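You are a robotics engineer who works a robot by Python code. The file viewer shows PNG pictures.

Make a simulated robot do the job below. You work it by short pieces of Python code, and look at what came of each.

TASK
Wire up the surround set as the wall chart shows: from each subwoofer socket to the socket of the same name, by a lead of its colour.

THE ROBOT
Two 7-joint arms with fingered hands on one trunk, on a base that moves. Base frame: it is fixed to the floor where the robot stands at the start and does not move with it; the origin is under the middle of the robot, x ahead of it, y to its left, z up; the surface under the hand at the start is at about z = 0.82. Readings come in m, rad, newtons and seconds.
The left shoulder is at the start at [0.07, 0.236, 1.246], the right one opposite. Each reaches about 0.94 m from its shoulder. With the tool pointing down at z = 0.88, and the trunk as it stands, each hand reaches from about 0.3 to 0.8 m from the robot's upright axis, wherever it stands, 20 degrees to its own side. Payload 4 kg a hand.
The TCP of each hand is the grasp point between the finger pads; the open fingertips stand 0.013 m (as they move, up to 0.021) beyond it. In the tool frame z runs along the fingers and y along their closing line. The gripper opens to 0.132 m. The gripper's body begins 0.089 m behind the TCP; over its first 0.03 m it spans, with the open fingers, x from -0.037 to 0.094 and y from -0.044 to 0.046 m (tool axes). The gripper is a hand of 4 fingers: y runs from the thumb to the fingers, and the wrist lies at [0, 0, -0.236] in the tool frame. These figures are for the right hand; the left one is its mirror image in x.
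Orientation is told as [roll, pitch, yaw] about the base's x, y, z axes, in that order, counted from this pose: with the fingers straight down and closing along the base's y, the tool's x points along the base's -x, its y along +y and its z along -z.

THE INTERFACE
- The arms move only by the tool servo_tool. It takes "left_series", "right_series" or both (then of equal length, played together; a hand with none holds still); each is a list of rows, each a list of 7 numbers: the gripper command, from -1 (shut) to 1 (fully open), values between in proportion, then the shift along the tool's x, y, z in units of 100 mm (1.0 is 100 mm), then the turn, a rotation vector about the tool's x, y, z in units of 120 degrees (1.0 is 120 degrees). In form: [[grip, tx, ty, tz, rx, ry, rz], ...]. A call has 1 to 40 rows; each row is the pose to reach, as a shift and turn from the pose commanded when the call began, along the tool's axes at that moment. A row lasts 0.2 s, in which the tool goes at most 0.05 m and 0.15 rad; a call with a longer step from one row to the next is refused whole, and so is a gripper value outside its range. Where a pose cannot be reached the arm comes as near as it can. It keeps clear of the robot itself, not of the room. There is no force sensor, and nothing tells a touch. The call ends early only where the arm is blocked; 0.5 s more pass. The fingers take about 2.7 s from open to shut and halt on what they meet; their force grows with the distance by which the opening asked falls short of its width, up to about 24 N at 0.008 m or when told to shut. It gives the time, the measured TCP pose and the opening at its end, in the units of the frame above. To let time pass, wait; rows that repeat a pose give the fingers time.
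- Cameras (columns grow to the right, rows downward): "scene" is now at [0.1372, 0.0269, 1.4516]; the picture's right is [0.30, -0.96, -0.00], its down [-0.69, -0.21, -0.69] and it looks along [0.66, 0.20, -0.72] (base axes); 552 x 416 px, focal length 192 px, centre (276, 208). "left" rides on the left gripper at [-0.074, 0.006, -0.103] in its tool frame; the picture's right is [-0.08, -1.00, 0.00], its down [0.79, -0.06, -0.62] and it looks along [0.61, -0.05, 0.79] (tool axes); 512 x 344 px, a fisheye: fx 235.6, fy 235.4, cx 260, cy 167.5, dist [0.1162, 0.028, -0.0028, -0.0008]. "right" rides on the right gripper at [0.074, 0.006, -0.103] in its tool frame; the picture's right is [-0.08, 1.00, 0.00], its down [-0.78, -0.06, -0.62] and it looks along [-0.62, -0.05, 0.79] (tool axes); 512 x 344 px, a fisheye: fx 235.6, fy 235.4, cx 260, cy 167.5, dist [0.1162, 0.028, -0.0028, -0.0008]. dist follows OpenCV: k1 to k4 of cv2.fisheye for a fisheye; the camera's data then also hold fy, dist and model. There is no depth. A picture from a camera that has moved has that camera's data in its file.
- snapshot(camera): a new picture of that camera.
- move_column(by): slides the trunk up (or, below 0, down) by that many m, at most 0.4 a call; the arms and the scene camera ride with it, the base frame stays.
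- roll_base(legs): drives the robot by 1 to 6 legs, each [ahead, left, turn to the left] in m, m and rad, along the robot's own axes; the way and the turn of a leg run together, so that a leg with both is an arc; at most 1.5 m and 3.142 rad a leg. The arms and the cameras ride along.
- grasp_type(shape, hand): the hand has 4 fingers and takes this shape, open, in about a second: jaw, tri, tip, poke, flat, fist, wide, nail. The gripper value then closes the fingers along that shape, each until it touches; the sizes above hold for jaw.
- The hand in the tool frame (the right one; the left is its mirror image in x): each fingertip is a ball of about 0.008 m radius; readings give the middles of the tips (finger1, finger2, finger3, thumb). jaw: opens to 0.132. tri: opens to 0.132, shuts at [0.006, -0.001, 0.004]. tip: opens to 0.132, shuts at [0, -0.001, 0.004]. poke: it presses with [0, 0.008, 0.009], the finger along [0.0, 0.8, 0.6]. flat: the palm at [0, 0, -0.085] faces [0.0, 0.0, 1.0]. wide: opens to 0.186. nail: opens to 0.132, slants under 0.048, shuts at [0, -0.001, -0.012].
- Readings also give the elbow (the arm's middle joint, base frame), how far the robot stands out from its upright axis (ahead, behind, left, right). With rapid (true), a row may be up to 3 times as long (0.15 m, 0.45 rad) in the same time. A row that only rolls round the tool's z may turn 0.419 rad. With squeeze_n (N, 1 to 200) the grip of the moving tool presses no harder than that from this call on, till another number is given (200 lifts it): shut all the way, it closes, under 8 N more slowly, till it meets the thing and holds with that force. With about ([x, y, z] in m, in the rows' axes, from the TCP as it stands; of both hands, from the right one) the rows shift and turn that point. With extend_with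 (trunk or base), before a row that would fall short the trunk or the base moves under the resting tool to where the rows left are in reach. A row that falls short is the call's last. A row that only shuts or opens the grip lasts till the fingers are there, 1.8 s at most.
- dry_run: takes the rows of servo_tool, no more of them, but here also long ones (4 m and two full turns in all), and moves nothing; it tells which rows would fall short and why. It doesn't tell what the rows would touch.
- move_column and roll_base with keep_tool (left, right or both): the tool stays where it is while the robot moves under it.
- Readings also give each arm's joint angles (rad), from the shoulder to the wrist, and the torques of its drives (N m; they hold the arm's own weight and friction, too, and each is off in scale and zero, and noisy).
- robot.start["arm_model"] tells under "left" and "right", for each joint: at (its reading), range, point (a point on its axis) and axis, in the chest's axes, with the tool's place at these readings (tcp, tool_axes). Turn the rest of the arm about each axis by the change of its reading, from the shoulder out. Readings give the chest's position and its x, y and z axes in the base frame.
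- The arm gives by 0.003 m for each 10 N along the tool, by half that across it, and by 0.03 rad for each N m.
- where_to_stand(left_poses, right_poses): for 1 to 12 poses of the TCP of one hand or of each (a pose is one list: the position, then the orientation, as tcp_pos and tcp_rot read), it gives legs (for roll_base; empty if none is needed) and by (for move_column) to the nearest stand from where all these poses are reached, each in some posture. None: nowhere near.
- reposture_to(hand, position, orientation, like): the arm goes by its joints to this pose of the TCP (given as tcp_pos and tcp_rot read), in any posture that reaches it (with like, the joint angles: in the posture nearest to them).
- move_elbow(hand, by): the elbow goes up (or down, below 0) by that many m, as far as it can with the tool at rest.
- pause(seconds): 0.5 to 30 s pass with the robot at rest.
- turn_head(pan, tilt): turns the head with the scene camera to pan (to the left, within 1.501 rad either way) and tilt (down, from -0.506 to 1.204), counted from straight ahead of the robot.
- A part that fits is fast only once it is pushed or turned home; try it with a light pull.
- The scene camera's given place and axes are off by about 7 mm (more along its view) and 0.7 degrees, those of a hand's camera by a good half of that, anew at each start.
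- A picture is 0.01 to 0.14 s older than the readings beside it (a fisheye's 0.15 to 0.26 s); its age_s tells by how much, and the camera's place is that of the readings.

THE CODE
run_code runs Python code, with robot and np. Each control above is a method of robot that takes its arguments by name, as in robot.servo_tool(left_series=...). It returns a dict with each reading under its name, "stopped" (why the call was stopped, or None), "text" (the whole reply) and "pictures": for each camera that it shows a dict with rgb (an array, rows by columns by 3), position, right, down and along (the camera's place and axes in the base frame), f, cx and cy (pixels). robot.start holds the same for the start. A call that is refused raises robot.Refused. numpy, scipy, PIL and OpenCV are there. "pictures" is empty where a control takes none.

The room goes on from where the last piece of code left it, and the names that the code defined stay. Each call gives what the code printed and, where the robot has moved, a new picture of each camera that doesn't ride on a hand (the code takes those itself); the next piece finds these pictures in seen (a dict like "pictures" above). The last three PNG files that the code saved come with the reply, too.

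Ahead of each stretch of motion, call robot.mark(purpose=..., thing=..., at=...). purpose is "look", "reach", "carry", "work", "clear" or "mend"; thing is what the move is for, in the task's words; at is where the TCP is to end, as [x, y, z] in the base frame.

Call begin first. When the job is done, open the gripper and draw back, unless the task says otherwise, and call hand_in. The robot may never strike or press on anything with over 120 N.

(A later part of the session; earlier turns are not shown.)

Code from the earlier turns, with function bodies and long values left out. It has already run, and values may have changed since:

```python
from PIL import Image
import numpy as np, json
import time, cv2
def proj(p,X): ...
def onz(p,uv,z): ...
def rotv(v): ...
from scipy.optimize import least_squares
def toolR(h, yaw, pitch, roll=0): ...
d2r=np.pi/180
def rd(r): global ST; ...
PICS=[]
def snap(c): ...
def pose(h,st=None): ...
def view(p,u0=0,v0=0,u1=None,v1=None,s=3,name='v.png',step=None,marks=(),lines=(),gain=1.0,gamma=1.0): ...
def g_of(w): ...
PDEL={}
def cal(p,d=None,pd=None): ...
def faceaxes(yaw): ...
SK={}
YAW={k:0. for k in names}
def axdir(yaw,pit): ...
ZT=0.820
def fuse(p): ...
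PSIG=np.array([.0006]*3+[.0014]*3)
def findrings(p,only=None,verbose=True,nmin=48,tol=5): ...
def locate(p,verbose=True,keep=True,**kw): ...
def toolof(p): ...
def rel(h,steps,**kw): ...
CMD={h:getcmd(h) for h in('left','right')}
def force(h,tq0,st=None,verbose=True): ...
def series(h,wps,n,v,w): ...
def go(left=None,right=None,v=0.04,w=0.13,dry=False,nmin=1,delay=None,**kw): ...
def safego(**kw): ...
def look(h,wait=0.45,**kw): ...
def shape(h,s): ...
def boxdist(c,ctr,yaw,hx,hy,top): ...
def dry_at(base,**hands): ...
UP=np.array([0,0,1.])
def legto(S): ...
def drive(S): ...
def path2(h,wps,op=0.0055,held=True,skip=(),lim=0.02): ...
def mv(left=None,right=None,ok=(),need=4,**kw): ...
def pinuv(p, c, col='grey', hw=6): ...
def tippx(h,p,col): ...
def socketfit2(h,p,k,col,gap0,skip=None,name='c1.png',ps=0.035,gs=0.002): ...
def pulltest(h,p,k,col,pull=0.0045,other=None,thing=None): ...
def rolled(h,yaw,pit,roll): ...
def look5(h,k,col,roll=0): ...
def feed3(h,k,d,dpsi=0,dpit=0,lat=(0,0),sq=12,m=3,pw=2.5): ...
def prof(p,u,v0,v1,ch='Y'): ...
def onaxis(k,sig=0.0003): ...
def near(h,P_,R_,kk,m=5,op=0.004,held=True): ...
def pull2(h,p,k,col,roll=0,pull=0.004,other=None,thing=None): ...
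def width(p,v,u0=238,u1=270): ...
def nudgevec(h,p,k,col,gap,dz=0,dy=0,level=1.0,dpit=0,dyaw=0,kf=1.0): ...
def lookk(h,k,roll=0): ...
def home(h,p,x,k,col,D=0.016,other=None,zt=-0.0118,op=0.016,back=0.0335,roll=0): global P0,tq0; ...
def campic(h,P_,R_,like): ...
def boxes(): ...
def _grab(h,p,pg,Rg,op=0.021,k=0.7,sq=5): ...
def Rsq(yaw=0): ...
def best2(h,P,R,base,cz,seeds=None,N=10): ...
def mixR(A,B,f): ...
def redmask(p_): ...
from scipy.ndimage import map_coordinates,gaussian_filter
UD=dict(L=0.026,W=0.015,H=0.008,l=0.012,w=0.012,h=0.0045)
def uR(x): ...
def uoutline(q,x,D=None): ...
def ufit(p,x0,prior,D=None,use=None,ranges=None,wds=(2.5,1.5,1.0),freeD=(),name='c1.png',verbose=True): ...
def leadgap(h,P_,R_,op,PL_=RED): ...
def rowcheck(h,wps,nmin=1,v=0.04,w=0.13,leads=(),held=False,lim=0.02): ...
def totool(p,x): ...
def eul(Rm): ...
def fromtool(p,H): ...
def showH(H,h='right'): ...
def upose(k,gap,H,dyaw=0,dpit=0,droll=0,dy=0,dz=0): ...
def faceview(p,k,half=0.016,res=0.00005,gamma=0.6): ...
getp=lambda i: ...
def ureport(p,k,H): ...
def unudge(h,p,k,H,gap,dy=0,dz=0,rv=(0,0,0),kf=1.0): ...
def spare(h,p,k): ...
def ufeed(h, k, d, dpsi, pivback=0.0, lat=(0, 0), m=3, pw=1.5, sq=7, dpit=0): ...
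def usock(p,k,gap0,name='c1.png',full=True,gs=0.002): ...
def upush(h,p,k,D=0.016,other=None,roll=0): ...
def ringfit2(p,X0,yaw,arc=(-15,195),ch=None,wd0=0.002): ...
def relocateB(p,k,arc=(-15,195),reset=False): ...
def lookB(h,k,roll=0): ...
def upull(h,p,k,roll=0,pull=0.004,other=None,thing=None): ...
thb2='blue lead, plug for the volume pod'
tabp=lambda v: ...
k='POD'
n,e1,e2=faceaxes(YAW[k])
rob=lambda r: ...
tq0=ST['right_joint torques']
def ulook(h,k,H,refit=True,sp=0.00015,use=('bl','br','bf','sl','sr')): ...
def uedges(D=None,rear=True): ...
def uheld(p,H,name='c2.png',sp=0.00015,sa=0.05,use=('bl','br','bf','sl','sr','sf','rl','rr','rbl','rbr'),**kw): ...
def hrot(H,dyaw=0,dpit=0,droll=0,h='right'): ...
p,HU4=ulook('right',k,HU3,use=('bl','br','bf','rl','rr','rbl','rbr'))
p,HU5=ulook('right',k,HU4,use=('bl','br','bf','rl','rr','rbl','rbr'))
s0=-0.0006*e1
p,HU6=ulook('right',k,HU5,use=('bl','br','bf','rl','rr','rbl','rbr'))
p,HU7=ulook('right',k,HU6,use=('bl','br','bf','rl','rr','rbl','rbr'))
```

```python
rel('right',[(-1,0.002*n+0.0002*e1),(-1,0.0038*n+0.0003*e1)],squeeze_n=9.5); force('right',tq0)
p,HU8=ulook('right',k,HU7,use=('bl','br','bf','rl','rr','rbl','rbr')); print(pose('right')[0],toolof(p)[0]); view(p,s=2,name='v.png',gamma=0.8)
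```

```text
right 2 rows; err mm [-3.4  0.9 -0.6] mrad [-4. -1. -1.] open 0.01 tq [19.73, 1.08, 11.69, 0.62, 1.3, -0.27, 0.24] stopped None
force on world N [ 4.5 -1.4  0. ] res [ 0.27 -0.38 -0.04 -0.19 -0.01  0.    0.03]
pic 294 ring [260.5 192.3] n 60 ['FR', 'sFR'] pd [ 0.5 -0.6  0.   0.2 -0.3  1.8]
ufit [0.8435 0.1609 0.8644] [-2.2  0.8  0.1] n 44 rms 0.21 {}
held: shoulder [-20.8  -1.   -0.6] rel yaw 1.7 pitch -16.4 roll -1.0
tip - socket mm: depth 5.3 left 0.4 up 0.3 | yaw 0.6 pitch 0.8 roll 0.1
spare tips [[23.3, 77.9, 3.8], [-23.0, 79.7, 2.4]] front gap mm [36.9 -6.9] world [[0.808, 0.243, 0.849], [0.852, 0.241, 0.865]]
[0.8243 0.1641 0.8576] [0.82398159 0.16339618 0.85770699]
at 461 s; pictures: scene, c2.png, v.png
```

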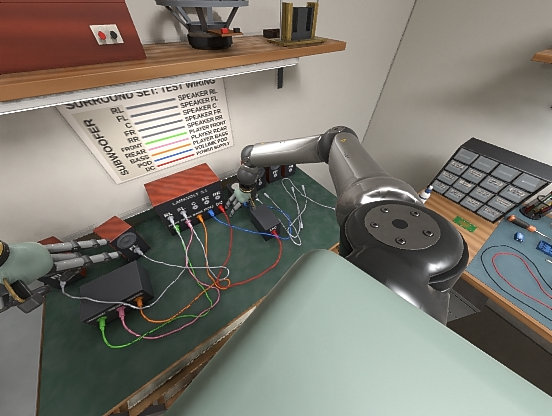

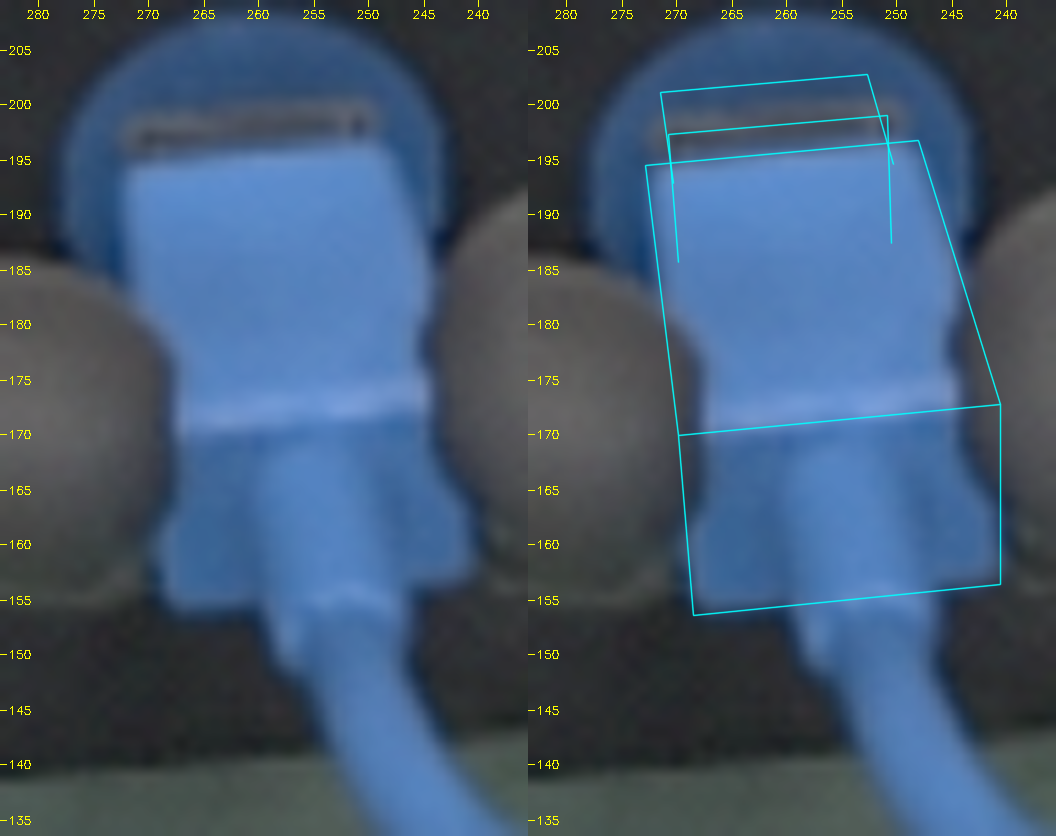

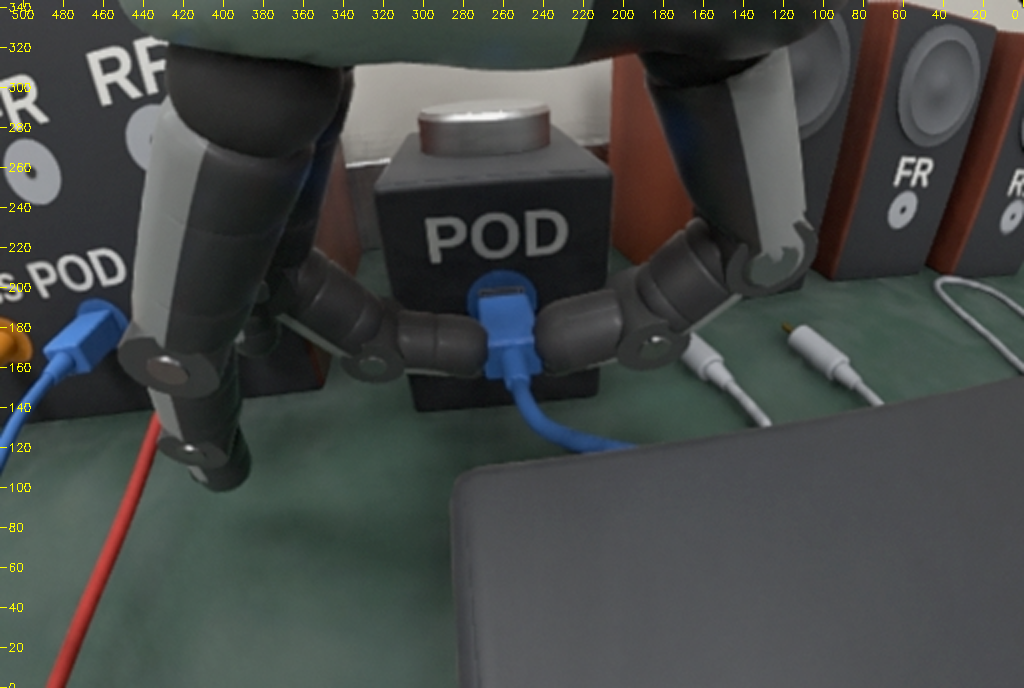

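```python
robot.mark(purpose='work',thing=thb2,at=[float(a) for a in CMD['right'][0]+n*0.004])
pb=p; rel('right',[(-1,0.002*n),(-1,0.004*n)],squeeze_n=12); force('right',tq0)
time.sleep(0.45); p=locate(fuse(snap('right')),keep=False,verbose=False)
def podshift(p,k='POD',arc=(-15,195)):
    # camera from the other rings only, then the place of this ring at its known height
    ob={a:o for a,o in findrings(p).items() if a!=k}; X=np.array([SK[a] for a in ob]); U=np.array([ob[a][0] for a in ob]); S_=np.array([np.hypot(ob[a][1],0.2) for a in ob])[:,None]
    s=least_squares(lambda d:np.r_[((proj(cal(p,pd=d),X)-U)/S_).ravel(),d/PSIG],np.zeros(6),x_scale=1e-3); PDEL[p['id']]=s.x
    c=proj(cal(p),SK[k])[0]; lev=np.median(p['rgb'][int(c[1])+10:int(c[1])+13,int(c[0])-3:int(c[0])+4,2]); uv,cnt=ringfit2(p,SK[k],YAW[k],arc,ch=lev*1.1,wd0=0.003)
    X0=onz(cal(p),uv,SK[k][2]); print('ring',uv.round(1),cnt,list(ob),'shift mm',((X0-SK[k])*1000).round(1)); return X0
podshift(pb); X0=podshift(p); print((pose('right')[0]-toolof(pb)[0])*1000); view(p,232,135,290,218,10,'c2.png',gamma=0.65)
```

```text
right 2 rows; err mm [-2.5  0.7 -0.2] mrad [-4. -1. -1.] open 0.0099 tq [20.07, 0.91, 11.45, 0.31, 1.32, -0.27, 0.23] stopped None
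force on world N [ 4.7 -1.5 -0.3] res [ 0.7  -0.57 -0.2  -0.44 -0.02  0.02  0.02]
ring [260.5 192.3] 60 ['FR', 'sFR'] shift mm [0.4 0.5 0. ]
ring [260.1 192. ] 60 ['FR'] shift mm [ 4.5 -0.9  0. ]
[ 4.91392516 -0.24114652  0.25794746]
at 462 s; pictures: scene, c2.png
```

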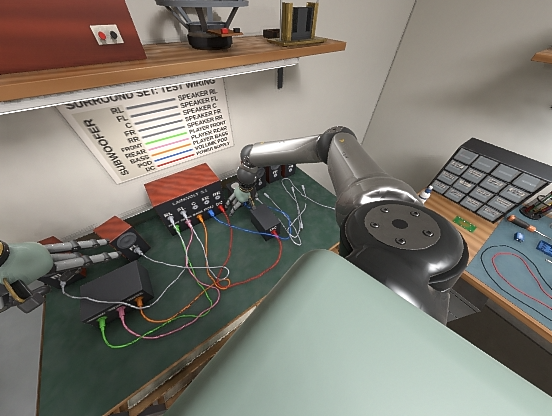

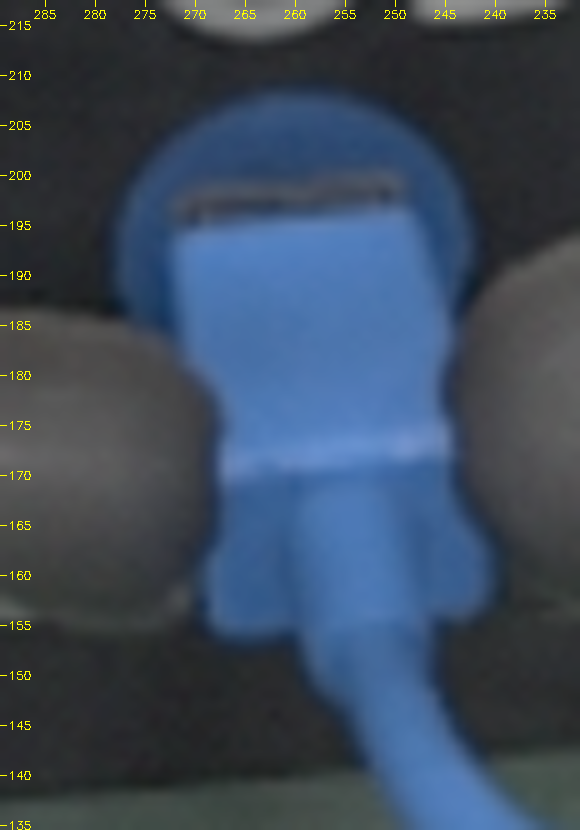

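```python
POD0=SK['POD'].copy()
def podlines(q,X,yaw,dep=0.07,hw=0.035,top=0.904,kr=0.022,kt=0.914,kx=None):
    n,e1,e2=faceaxes(yaw); c=X.copy(); c[2]=0; L=[]; pt=lambda a,b,z:c+n*a+e1*b+UP*z
    L.append([pt(0,hw,top),pt(dep,hw,top),pt(dep,-hw,top),pt(0,-hw,top),pt(0,hw,top),pt(0,hw,ZT),pt(0,-hw,ZT),pt(0,-hw,top)]); L.append([pt(0,hw,ZT),pt(dep,hw,ZT),pt(dep,hw,top)])
    kx=kx or dep/2; L.append([pt(kx+kr*np.cos(t),kr*np.sin(t),kt) for t in np.linspace(0,2*np.pi,25)])
    return [proj(q,np.array(l)) for l in L]
ims=[]
for i,box in((266,(0,145,150,305)),(288,(195,150,345,310))):
    a=getp(i); ims.append(view(a,*box,4,None,gamma=0.7,lines=podlines(cal(a),POD0,YAW['POD'],top=0.904)))
Image.fromarray(np.concatenate(ims,1)).save('c1.png')
a=[b for b in PICS if b['cam']=='scene' and 262<b['id']<266][0]; c=proj(cal(a),POD0)[0]; view(a,c[0]-25,c[1]-35,c[0]+30,c[1]+18,14,'c2.png',gamma=0.7,lines=podlines(cal(a),POD0,YAW['POD']))
view(getp(260),100,120,260,320,4,'v.png',gamma=0.7)
```

```text
at 462 s; pictures: c1.png, c2.png, v.png
```

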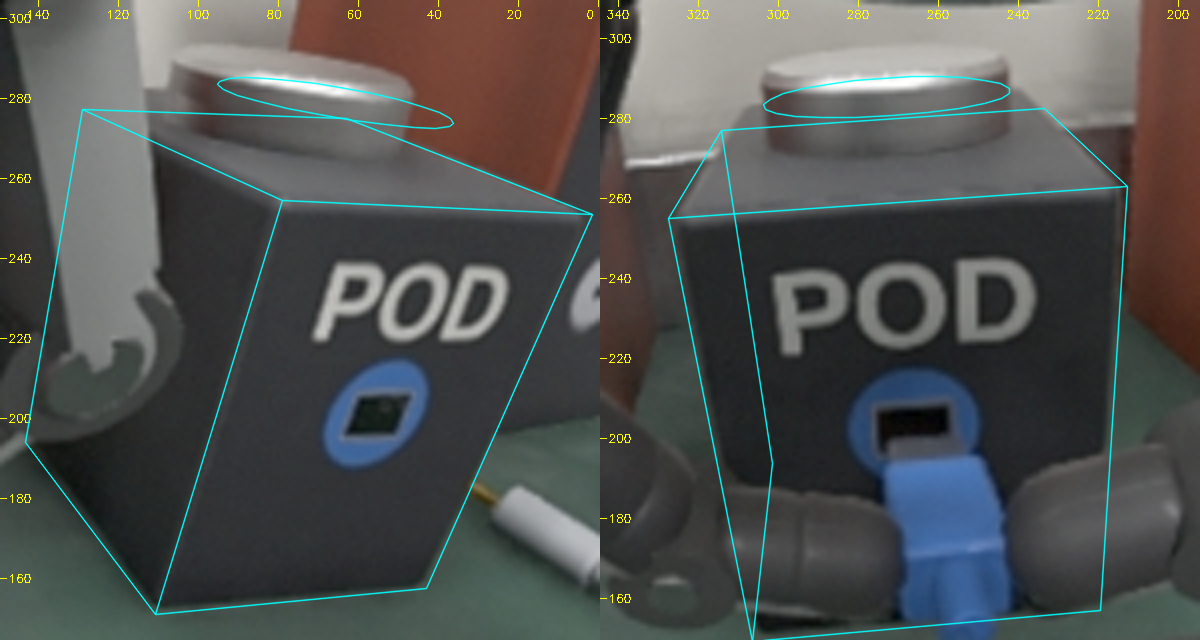

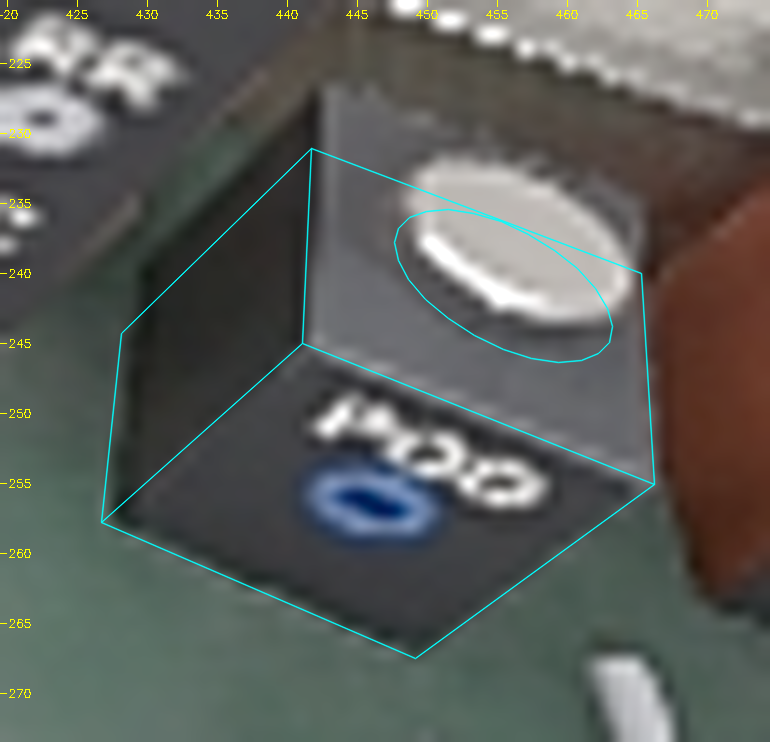

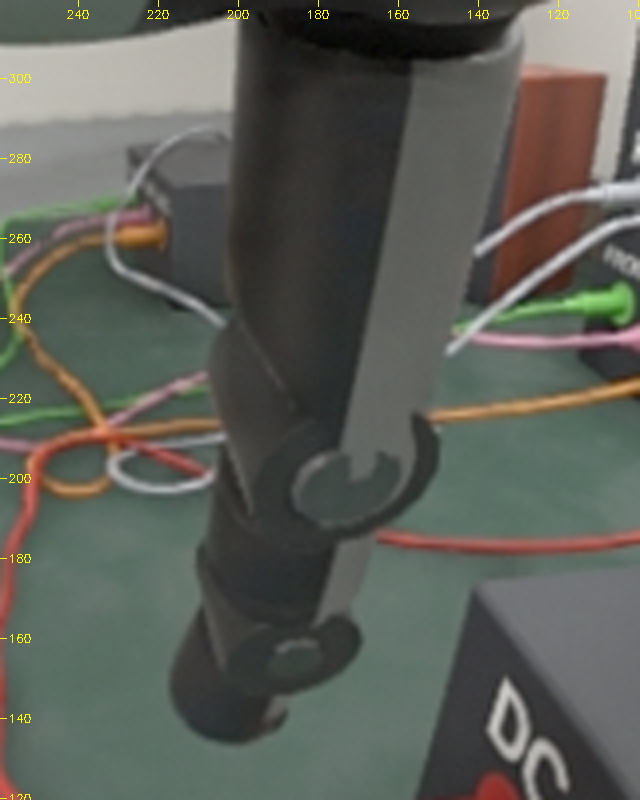

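```python
qs=cal(a); n,e1,e2=faceaxes(YAW['POD']); loc=lambda X:np.round([(X-POD0)@n*1000,(X-POD0)@e1*1000],1)
for nm,uv in(('tfl',(441.6,245)),('tfr',(465.7,254.5)),('tbl',(442.5,226.5)),('tbr',(465.4,234.8))): print(nm,loc(onz(qs,uv,0.9035)))
for nm,uv in(('bfl',(427.8,257.6)),('bbl',(429.6,239.3)),('bfr',(449,267))): print(nm,loc(onz(qs,uv,0.82)))
q2=cal(getp(288)); print('288 tbl',loc(onz(q2,(307,283.5),0.9035)),'tfl',loc(onz(q2,(324.5,254.3),0.9035)),'tfr',loc(onz(q2,(215,262),0.9035)))
print([(b['id'],b['cam'],round(b['st'][b['cam']+'_opening'],3)) for b in PICS if b['cam']!='scene' and b['st'][b['cam']+'_opening']>0.05])
ims=[]
for i,box in((266,(0,145,150,305)),(288,(195,150,345,310))):
    b=getp(i); ims.append(view(b,*box,4,None,gamma=0.7,lines=podlines(cal(b),POD0+n*0.0005,YAW['POD'],dep=0.1,hw=0.033,top=0.9035,kr=0.0225,kt=0.917,kx=0.05)))
Image.fromarray(np.concatenate(ims,1)).save('c1.png')
view(a,c[0]-25,c[1]-35,c[0]+30,c[1]+18,14,'c2.png',gamma=0.7,lines=podlines(qs,POD0,YAW['POD'],dep=0.1,hw=0.033,top=0.9035,kr=0.0225,kt=0.917,kx=0.05))
op_=[b for b in PICS if b['cam']=='right' and b['st']['right_opening']>0.05]; view(op_[0],s=2,name='v.png',gamma=0.8); print(op_[0]['st']['right_fingertips'])
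```

```text
tfl [ 1.4 33.2]
tfr [  2.2 -34. ]
tbl [96.9 32.9]
tbr [ 97.8 -36.6]
bfl [ 3.1 31.8]
bbl [100.2  31.8]
bfr [  2.  -34.6]
288 tbl [106.3  32.1] tfl [-0.2 33.2] tfr [ -0.4 -33.4]
[(1, 'left', 0.132), (2, 'right', 0.132), (4, 'left', 0.132), (5, 'right', 0.132), (6, 'left', 0.132), (106, 'right', 0.126), (260, 'right', 0.132)]
[[0.0235, 0.0745, 0.0051], [0.0003, 0.074, 0.0053], [-0.0224, 0.0741, 0.0039], [0.0004, -0.0752, 0.004]]
at 462 s; pictures: c1.png, c2.png, v.png
```

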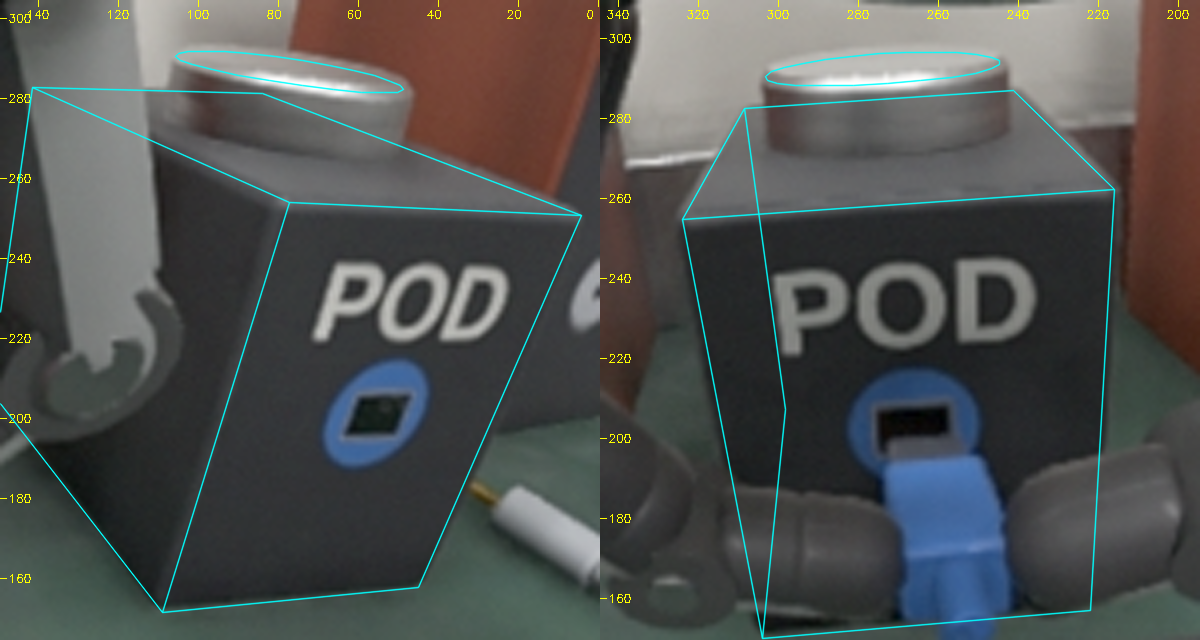

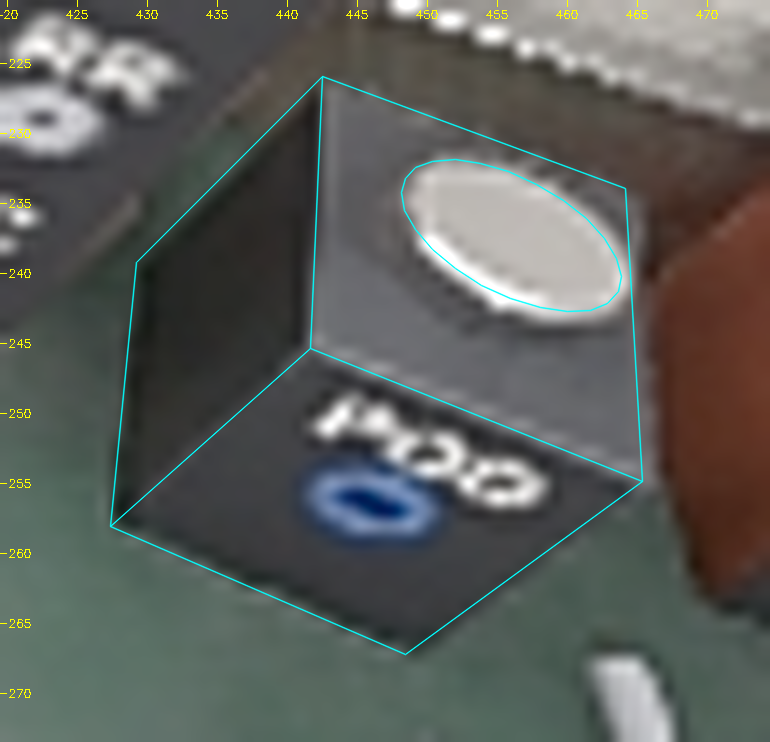

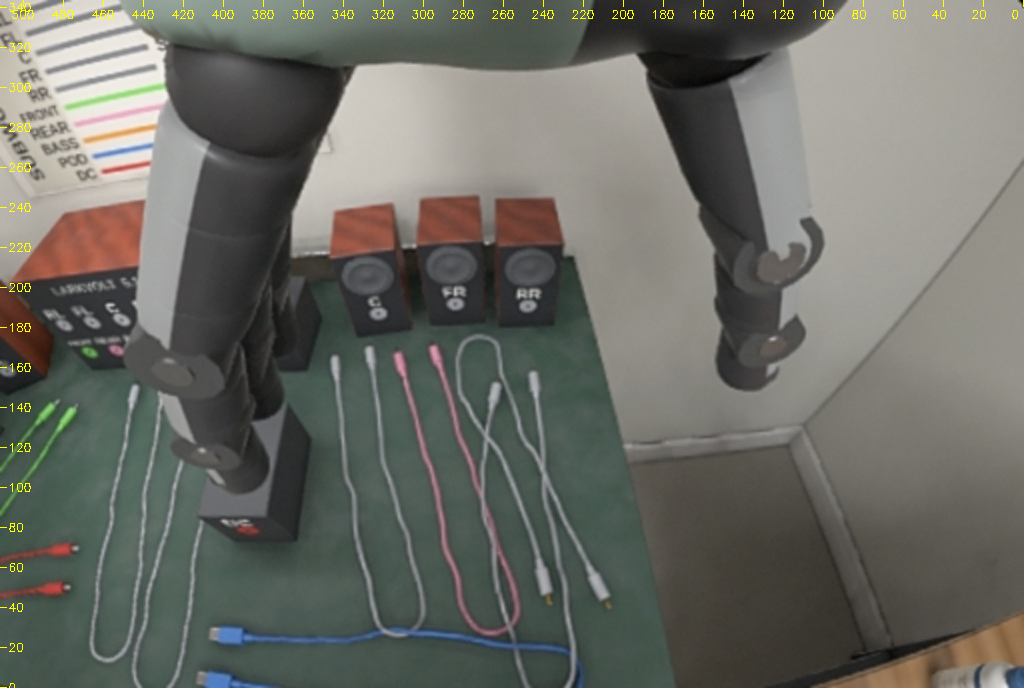

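```python
SK['POD']=POD0+np.array([0.0045,-0.0003,0])
def boxes():
    B={}
    for kk,hx,hy,top in(('pREAR',0.0593,0.08,0.904),('sBASS',0.07,0.13,0.99),('RL',0.05,0.04,0.97),('FL',0.05,0.04,0.97),('C',0.05,0.04,0.97),('FR',0.05,0.04,0.97),('RR',0.05,0.04,0.97),('POD',0.05,0.033,0.9035),('DC',0.0635,0.038,0.904)):
        B[kk]=(SK[kk]+axdir(YAW[kk],0)*(hx+0.0005),YAW[kk],hx,hy,top)
    B['knob']=(SK['POD']+axdir(YAW['POD'],0)*0.0505,YAW['POD'],0.0235,0.0235,0.917)
    B['wall']=(np.array([1.535,0.3,0]),0,0.5,2,3); return B
def wide_pts(o):
    ph_=np.arcsin((o/2+0.008-0.028)/0.1125); d=np.array([0,np.sin(ph_),np.cos(ph_)]); K=np.array([0,0.028,-0.098]); m=np.array([1,-1,1]); out={}
    for s,r in((1,0.008),(0.9,0.0083),(0.8,0.0088),(0.65,0.009),(0.5,0.010),(0.3,0.010),(0.1,0.012)):
        for nm,x_ in(('f1',0.023),('f2',0),('f3',-0.023)): out['%s_%.2f'%(nm,s)]=(K+d*0.1125*s+np.array([x_,0,0]),r)
        out['th_%.2f'%s]=((K+d*0.1125*s)*m+np.array([0,-0.002,-0.001]),r+0.002)
    out['cam']=(np.array([0.078,0.006,-0.106]),0.022)
    for x_ in(-0.025,0.025):
        for y_ in(-0.03,0.03):
            for z_ in(-0.105,-0.14): out['body%.0f,%.0f,%.0f'%(x_*1000,y_*1000,z_*1000)]=(np.array([x_,y_,z_]),0.016)
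    return out
def sqpose(o,tilt,back,dyaw=0,dy=-0.0008,dz=0.0,tip=None):
    R_=rotv([0,0,YAW['POD']+dyaw])@rotv([0,-tilt,0])@toolR('right',np.pi/2,0,0); n,e1,e2=faceaxes(YAW['POD'])
    F=wide_pts(o)['f2_1.00'][0]+np.array([0.0115,0,0]) if tip is None else tip
    return SK['POD']-n*back+e1*dy+e2*dz-R_@F,R_
def sqclear(P_,R_,o):
    W=wide_pts(o); res={}
    for kk,b in boxes().items():
        for grp in('f','th','body','cam'):
            d,nm=min((boxdist(P_+R_@c,*b)-r,nm) for nm,(c,r) in W.items() if nm.startswith(grp))
            if d<0.025: res[kk+':'+nm]=round(float(d*1000),1)
    th_=P_+R_@W['th_1.00'][0]; print('o %.3f thumb tip'%o,th_.round(4),res)
for tilt in(8,10,12):
    for o,bk in((0.150,0.042),(0.144,0.040),(0.136,0.033)):
        print(tilt,end=' '); sqclear(*sqpose(o,tilt*d2r,bk),o)
Ps,Rs_=sqpose(0.15,10*d2r,0.042); print(Ps,best2('right',Ps,Rs_,ST['robot x, y, heading'],1.318))
```

```text
8 o 0.150 thumb tip [0.9784 0.1647 0.8886] {'sBASS:body-25,-30,-105': 23.5, 'C:cam': 22.0, 'POD:f1_0.50': 15.7, 'POD:th_0.80': -0.3, 'knob:th_0.50': 11.0}
8 o 0.144 thumb tip [0.9744 0.1649 0.8878] {'sBASS:body-25,-30,-105': 23.4, 'C:cam': 23.2, 'POD:f1_0.50': 15.7, 'POD:th_0.80': -3.6, 'knob:th_0.50': 9.4}
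8 o 0.136 thumb tip [0.9735 0.1649 0.8867] {'sBASS:body-25,-30,-105': 23.5, 'C:cam': 21.6, 'POD:f2_0.50': 12.2, 'POD:th_0.80': -4.0, 'knob:th_0.50': 10.1}
10 o 0.150 thumb tip [0.9774 0.1647 0.8944] {'sBASS:body-25,-30,-105': 23.2, 'POD:f1_0.50': 17.7, 'POD:th_0.80': 1.1, 'knob:th_0.50': 13.0}
10 o 0.144 thumb tip [0.9735 0.1649 0.8934] {'sBASS:body-25,-30,-105': 23.2, 'POD:f1_0.50': 17.6, 'POD:th_0.80': -1.5, 'knob:th_0.65': 11.7}
10 o 0.136 thumb tip [0.9726 0.1649 0.892 ] {'sBASS:body-25,-30,-105': 23.3, 'POD:f1_0.50': 14.0, 'POD:th_0.80': -2.3, 'knob:th_0.65': 11.9}
12 o 0.150 thumb tip [0.9763 0.1648 0.9001] {'sBASS:body-25,-30,-105': 23.0, 'POD:f2_0.50': 19.6, 'POD:th_0.80': 4.4, 'knob:th_0.65': 14.6}
12 o 0.144 thumb tip [0.9724 0.165  0.8989] {'sBASS:body-25,-30,-105': 23.0, 'POD:f1_0.50': 19.5, 'POD:th_0.90': 1.0, 'knob:th_0.65': 11.8}
12 o 0.136 thumb tip [0.9716 0.165  0.8972] {'sBASS:body-25,-30,-105': 23.2, 'POD:f2_0.65': 15.5, 'POD:th_0.90': 0.2, 'knob:th_0.65': 11.8}
[0.89395036 0.16879696 0.87879102] ('ok', 0.39, [1.44, 0.67, -1.86, 0.79, -1.08, 0.1, -1.09], [0.57, 0.12, 1.27])
at 462 s; pictures: none, as the robot has not moved
```

```python
Ps,Rs_=sqpose(0.158,8*d2r,0.0425); sqclear(Ps,Rs_,0.158)
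P0_,R0_=CMD['right']; u=np.clip((pose('right')[0]-P0_)@n,-0.004,0.0)*n; Pa=Ps+np.array([-0.01,0,0.085])
wr=[(P0_+u+np.array([-0.004,-0.002,0.022]),R0_,g_of(0.021)),(P0_+np.array([0.0,-0.002,0.085]),mixR(R0_,Rs_,0.12)),(Pa+np.array([-0.025,0,0.004]),mixR(R0_,Rs_,0.6)),(Pa,Rs_)]
res=rowcheck('right',wr); r=go(right=wr,dry=True); sqclear(Pa,Rs_,0.186)
```

```text
o 0.158 thumb tip [0.9858 0.1643 0.8897] {'sBASS:body-25,-30,-105': 23.7, 'C:cam': 18.9, 'POD:f1_0.50': 13.9, 'POD:th_0.80': 6.4, 'knob:th_0.50': 15.0}
right 15 rows {'plug sDC': (9.0, 'f1', 0), 'sBASS': (13.0, 'f3', 0)}
15 rows; every row is in reach
right
o 0.186 thumb tip [0.9882 0.1637 0.9868] {}
at 462 s; pictures: scene
```

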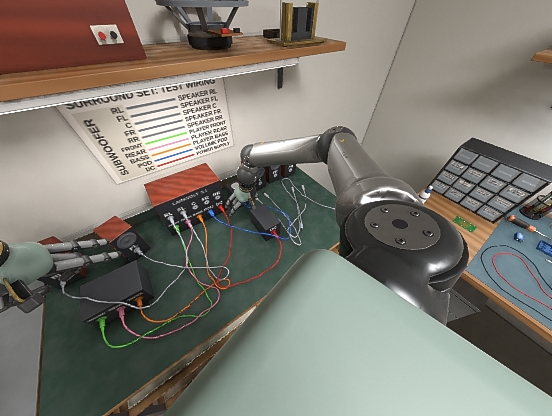

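```python
robot.mark(purpose='reach',thing='blue plug and volume pod',at=[float(a) for a in Ps])
rows=[[g_of(0.021)]+[float(a) for a in R0_.T@u*10]+[0,0,0]]+series('right',wr,15,0.04,0.13)
r=rd(robot.servo_tool(right_series=rows,squeeze_n=20)); CMD['right']=(Pa,Rs_); print(r['stopped'],(pose('right')[0]-Pa)*1000)
shape('right','wide'); time.sleep(1.2)
p=look('right',keep=False); print(p['st']['right_fingertips'],p['st']['right_opening'],ST['right_fingertips']); view(p,s=2,name='v.png',gamma=0.75,lines=podlines(cal(p),SK['POD'],YAW['POD'],dep=0.1,hw=0.033,top=0.9035,kr=0.0235,kt=0.917,kx=0.05))
```

```text
None [0.10839018 0.31046966 0.14148272]
right wide open 0.1847 t 466.2
pic 296 no rings
[[0.0224, 0.1026, -0.0126], [-0.0004, 0.1001, -0.0104], [-0.0226, 0.1041, -0.0127], [-0.0004, -0.0962, -0.0137]] 0.1847 [[0.0224, 0.1026, -0.0126], [-0.0004, 0.1001, -0.0104], [-0.0226, 0.1041, -0.0127], [-0.0004, -0.0962, -0.0137]]
at 466 s; pictures: scene, v.png
```

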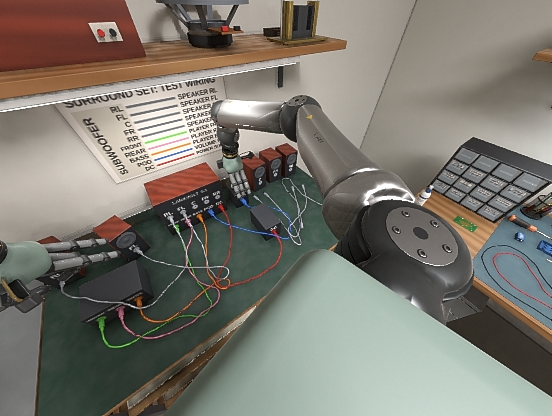

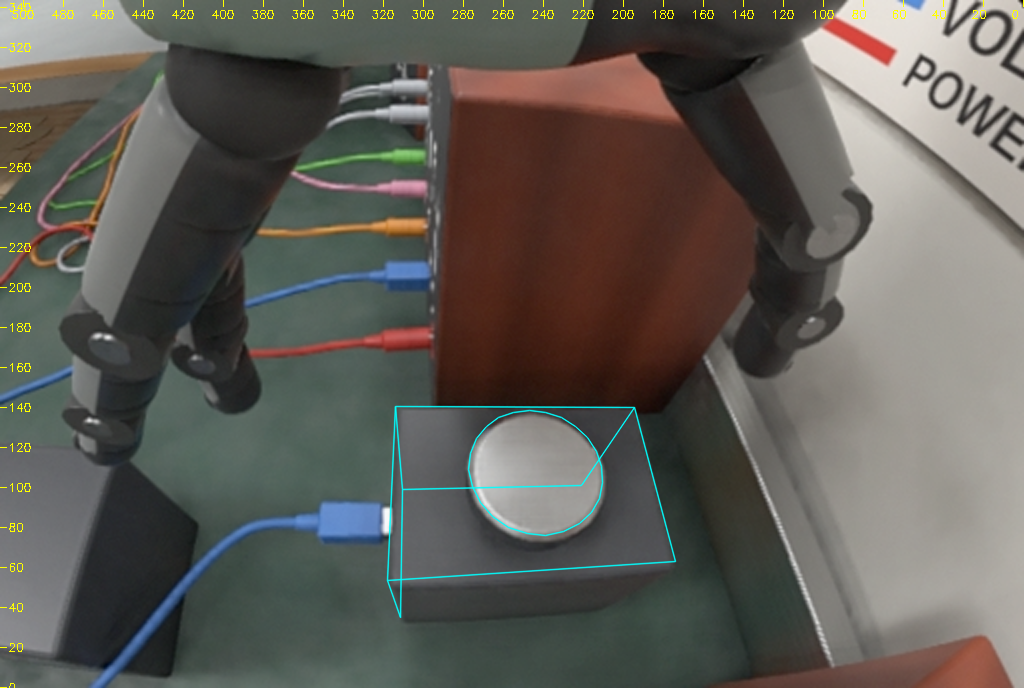

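```python
gw=lambda o:float(o/0.093-1)
_ue2=uedges
def uedges(D=None,rear=True):
    D=D or UD; E=_ue2(D,rear); L,W,H=D['L'],D['W']/2,D['H']/2
    E['sb']=np.array([(-L+0.001,-W,-H),(-0.001,-W,-H)]); return E
def uside(p,x0,name='c1.png'):
    pri=lambda v:np.r_[(v[2]-SK['POD'][2])/0.00005,(v[3]-YAW['POD'])/0.06,v[4]/0.03,v[5]/0.005]
    x,_=ufit(p,x0,pri,use=('bl','bf','bb','sb'),wds=(4,2.5,1.2),name=None); q=cal(p); c=proj(q,x[:3])[0]; n=axdir(YAW['POD'],0)
    ex=[proj(q,x[:3]+np.array([(-0.026,-0.0075,-0.0053),(0,-0.0075,-0.0053),(0,-0.0075,0.0053)])@uR(x).T)]
    view(p,c[0]-25,c[1]-35,c[0]+90,c[1]+35,9,name,gamma=0.7,lines=uoutline(q,x)+ex+podlines(q,SK['POD'],YAW['POD'],dep=0.1,hw=0.033,top=0.9035,kr=0.0235,kt=0.917,kx=0.05)[:1])
    print('shoulder vs socket',((x[:3]-SK['POD'])*1000).round(1)); return x
xs=uside(p,np.r_[SK['POD']-n*0.0057,YAW['POD'],0,0],name='v.png')
Ph=Ps+UP*0.028+(xs[:3]-(SK['POD']-n*0.0057))*np.array([1,1,0])
r=safego(right=[(Ph,Rs_,gw(0.158))],nmin=5,squeeze_n=200)
p=look('right',keep=False); xs2=uside(p,xs); print(ST['right_fingertips'],ST['right_opening']); view(p,s=2,name='c2.png',gamma=0.75)
```

```text
ufit [0.8487 0.1633 0.8642] [-0.7  0.7  0. ] n 50 rms 0.34 {}
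shoulder vs socket [-5.1  3.2 -0. ]
5 rows; every row is in reach
right
right 5 rows; err mm [-0.5 -0.1 -0.8] mrad [-0. -3. -4.] open 0.1591 tq [23.16, -0.83, 7.23, -0.78, -0.11, 0.22, 0.28] stopped None
pic 297 no rings
ufit [0.8463 0.1655 0.8642] [-2.2  3.  -0. ] n 46 rms 0.37 {}
shoulder vs socket [-7.5  5.5 -0. ]
[[0.0234, 0.0878, -0.0026], [0.0, 0.0875, -0.0032], [-0.0228, 0.0871, -0.0032], [0.0001, -0.0891, -0.005]] 0.1591
at 468 s; pictures: scene, v.png, c1.png, c2.png
```

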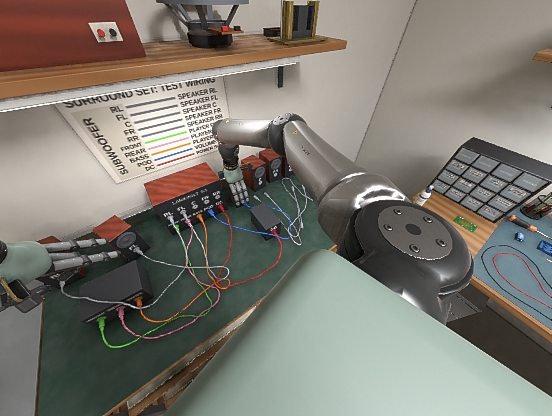

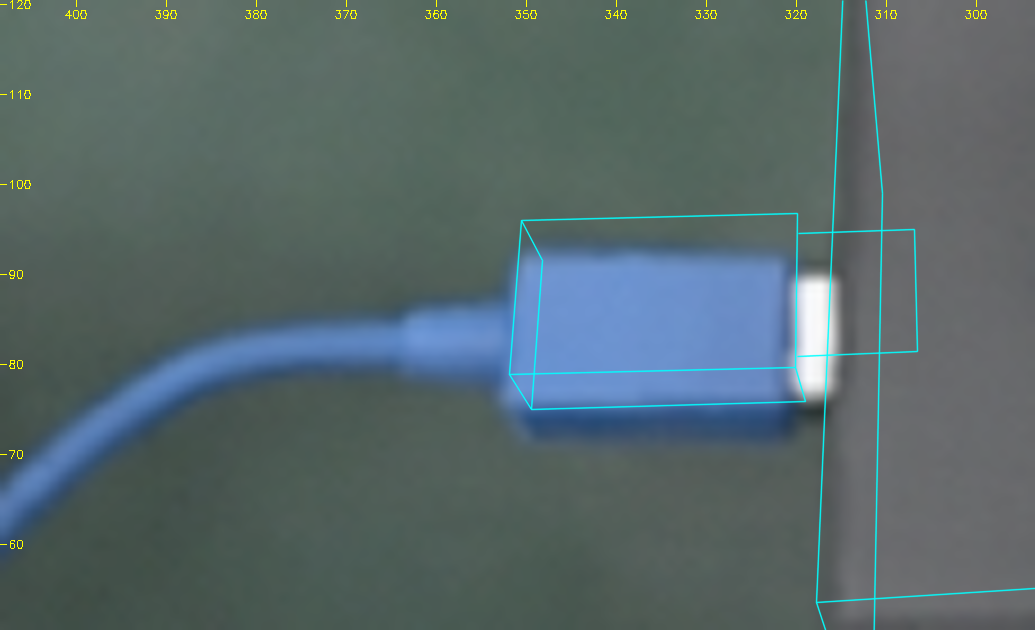

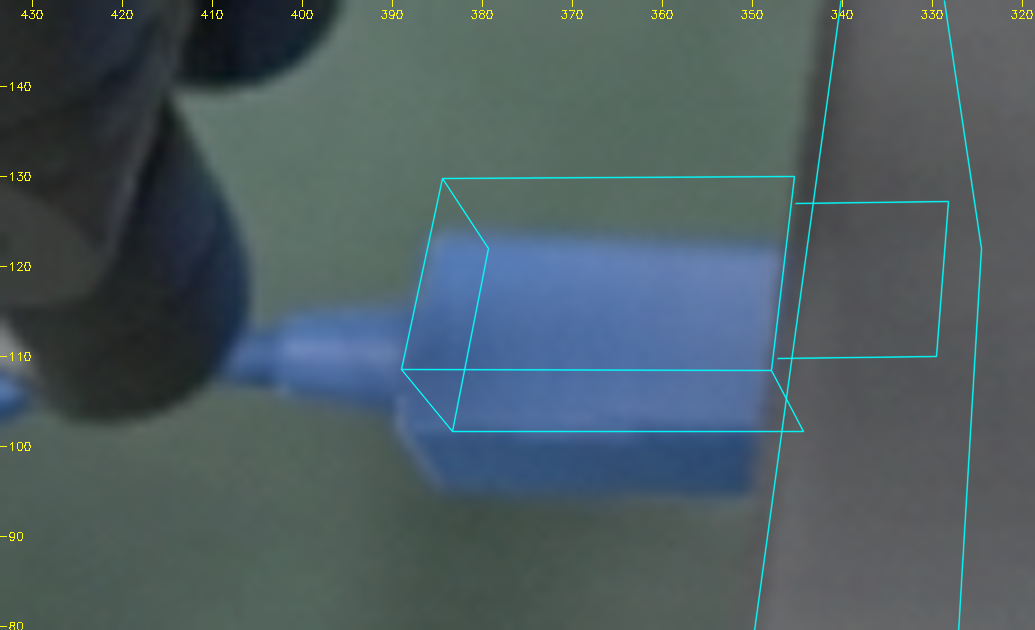

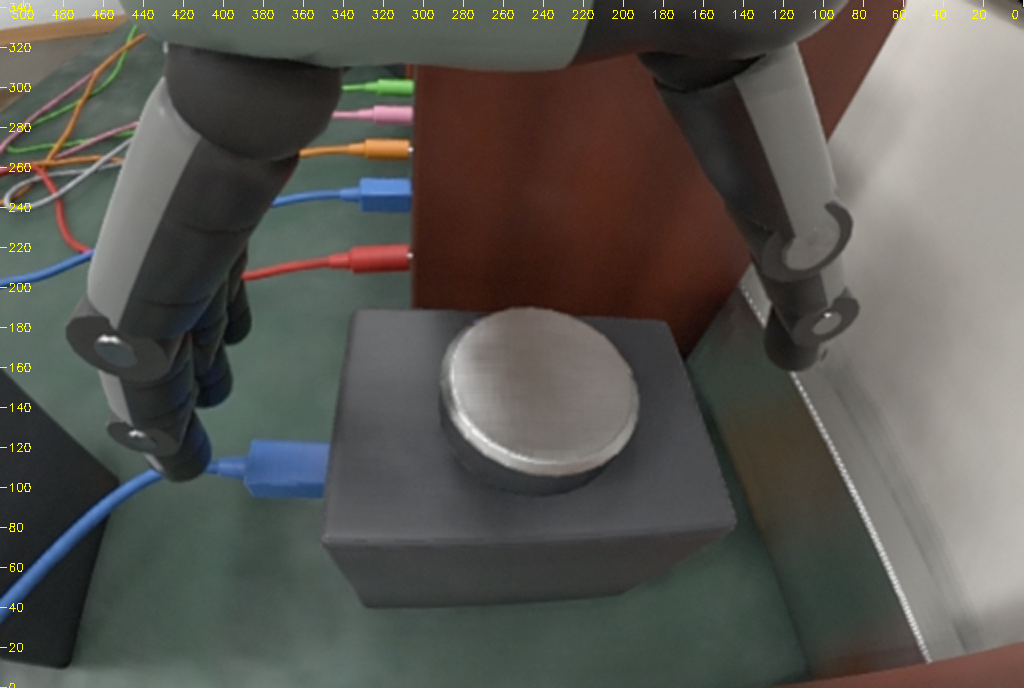

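```python
pri=lambda v:np.r_[(v[2]-SK['POD'][2])/0.00005,(v[3]-YAW['POD'])/0.06,v[4]/0.02,v[5]/0.005]
x0=xs2.copy(); x0[1]=0.1607; x0[4]=0.02
xs2,_=ufit(p,x0,pri,use=('bl','br','bb','sb'),wds=(1.8,1.2),name=None); q=cal(p); c=proj(q,xs2[:3])[0]
ex=[proj(q,xs2[:3]+np.array([(-0.026,-0.0075,-0.0053),(0,-0.0075,-0.0053),(0,-0.0075,0.0053)])@uR(xs2).T)]
a1=view(p,c[0]-15,c[1]-35,c[0]+105,c[1]+45,8,'c1.png',gamma=0.7,lines=uoutline(q,xs2)+ex)
p6=getp(296); x0=xs.copy(); x0[1]=0.160; x6,_=ufit(p6,x0,pri,use=('bl','br','bb','sb','bf'),wds=(1.8,1.2),name=None)
# the lead behind the plug
for uv in((365,82.5),(375,82.2),(385,80),(392,75.5),(400,69)): X=onz(cal(p6),uv,0.8625); print(np.round(uR(x6).T@(X-x6[:3])*1000,1))
tipm=(np.array(ST['right_fingertips'][0])+np.array(ST['right_fingertips'][1]))/2; P_,R_=toolof(p); print('tips mid rel. plug',(uR(xs2).T@(P_+R_@tipm-xs2[:3])*1000).round(1))
Image.fromarray(np.concatenate([view(p6,280,160,340,310,6,None,gamma=0.7),view(p,290,170,350,320,6,None,gamma=0.7)],1)).save('v.png'); print(cal(p6)['position'],cal(p)['position'])
```

```text
ufit [0.8464 0.1605 0.8642] [-1.7  0.4 -0.1] n 84 rms 0.42 {}
ufit [0.8486 0.1596 0.8642] [-2.1  0.4  0. ] n 105 rms 0.35 {}
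[-38.9   0.7  -1.5]
[-47.5   0.3  -1.4]
[-55.9  -1.9  -1.4]
[-61.3  -6.   -1.3]
[-67.3 -11.8  -1.3]
tips mid rel. plug [-36.2   3.7  27.8]
[0.86214501 0.09263753 1.06257944] [0.87178594 0.09594097 1.00461868]
at 468 s; pictures: c1.png, v.png
```

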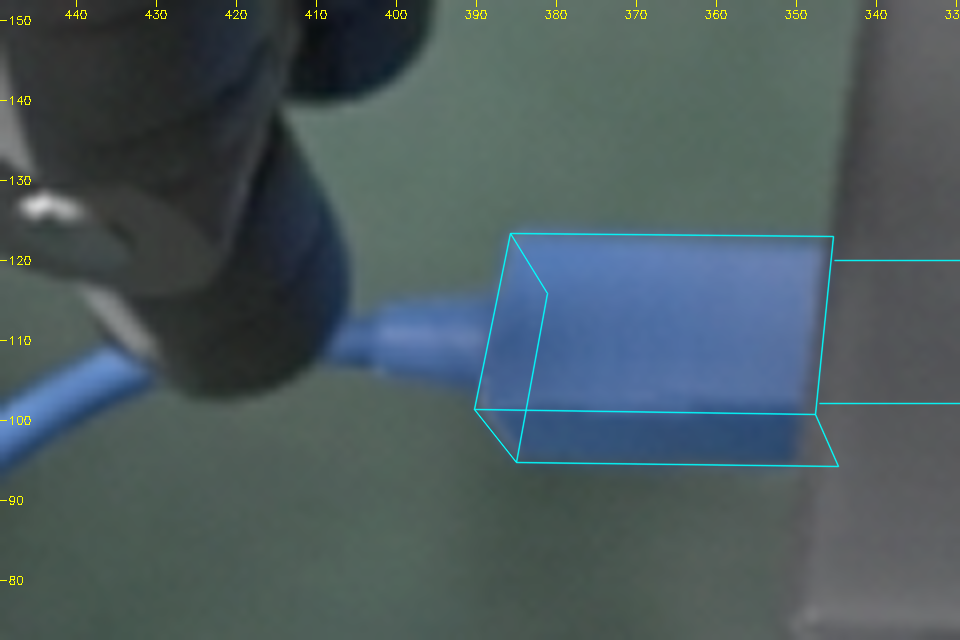

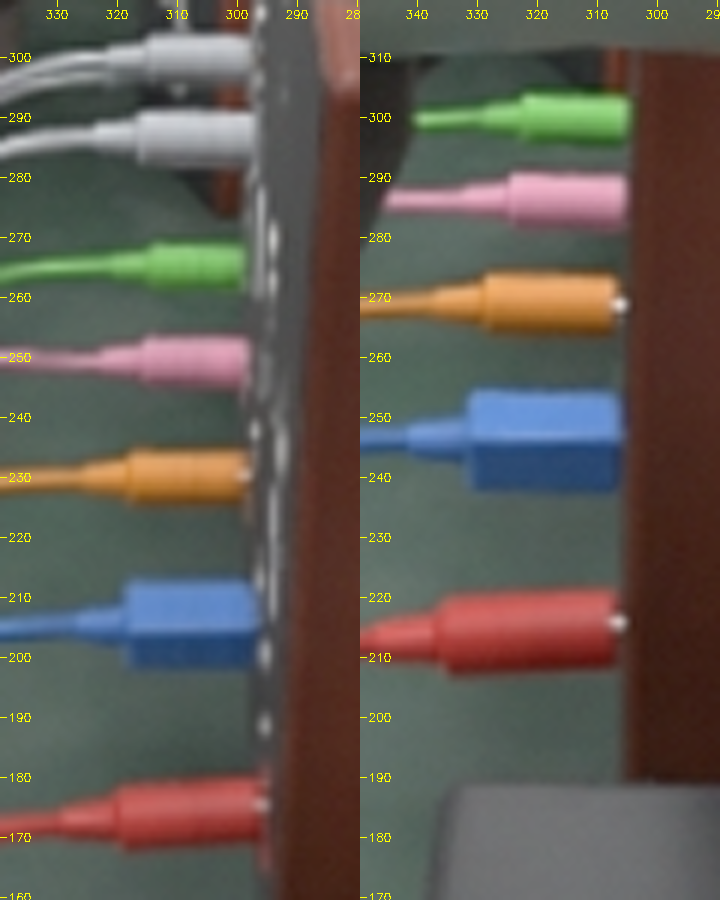

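```python
def axprof(p,k,ch=None,xs_=np.arange(-0.034,0.0061,0.0005),offs=(0.0035,)):
    q=cal(p); n,e1,e2=faceaxes(YAW[k]); v=q['position']-SK[k]; v=v-(v@n)*n; v/=np.linalg.norm(v); s=np.cross(n,v); out=[]
    for o in offs:
        X=SK[k]+xs_[:,None]*n+s*o+v*np.sqrt(max(0.0059**2-o*o,0))*0.0; U=proj(q,X); out.append(np.stack([map_coordinates(p['rgb'][...,c].astype(float),[U[:,1],U[:,0]],order=1) for c in range(3)],1))
    return xs_,np.mean(out,0)
def sideview(p,k,res=0.0001):
    q=cal(p); n,e1,e2=faceaxes(YAW[k]); v=q['position']-SK[k]; v=v-(v@n)*n; v/=np.linalg.norm(v); s=np.cross(n,v); s*=np.sign(s[2]) if abs(s[2])>0.2 else 1
    a=np.arange(-0.042,0.008,res); b=np.arange(0.011,-0.011,-res); B,A=np.meshgrid(b,a,indexing='ij'); X=SK[k]+A.ravel()[:,None]*n+B.ravel()[:,None]*s
    uv=proj(q,X).reshape(len(b),len(a),2).astype(np.float32); im=cv2.remap(p['rgb'],uv[...,0],uv[...,1],cv2.INTER_CUBIC); im=np.clip(255*(im/255.)**0.7,0,255).astype(np.uint8).copy()
    for t in(0,-0.0258): c=int((t+0.042)/res); cv2.line(im,(c,0),(c,30),(255,255,0),1); cv2.line(im,(c,len(b)-30),(c,len(b)),(255,255,0),1)
    cv2.putText(im,k,(5,15),0,0.5,(255,255,255),1); return im
ks=['sFRONT','sREAR','sBASS','sPOD','sDC']
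Image.fromarray(np.concatenate([np.concatenate([sideview(pp,kk) for pp in(p6,p)],1) for kk in ks],0)).save('v.png')
```

```text
at 468 s; pictures: v.png
```

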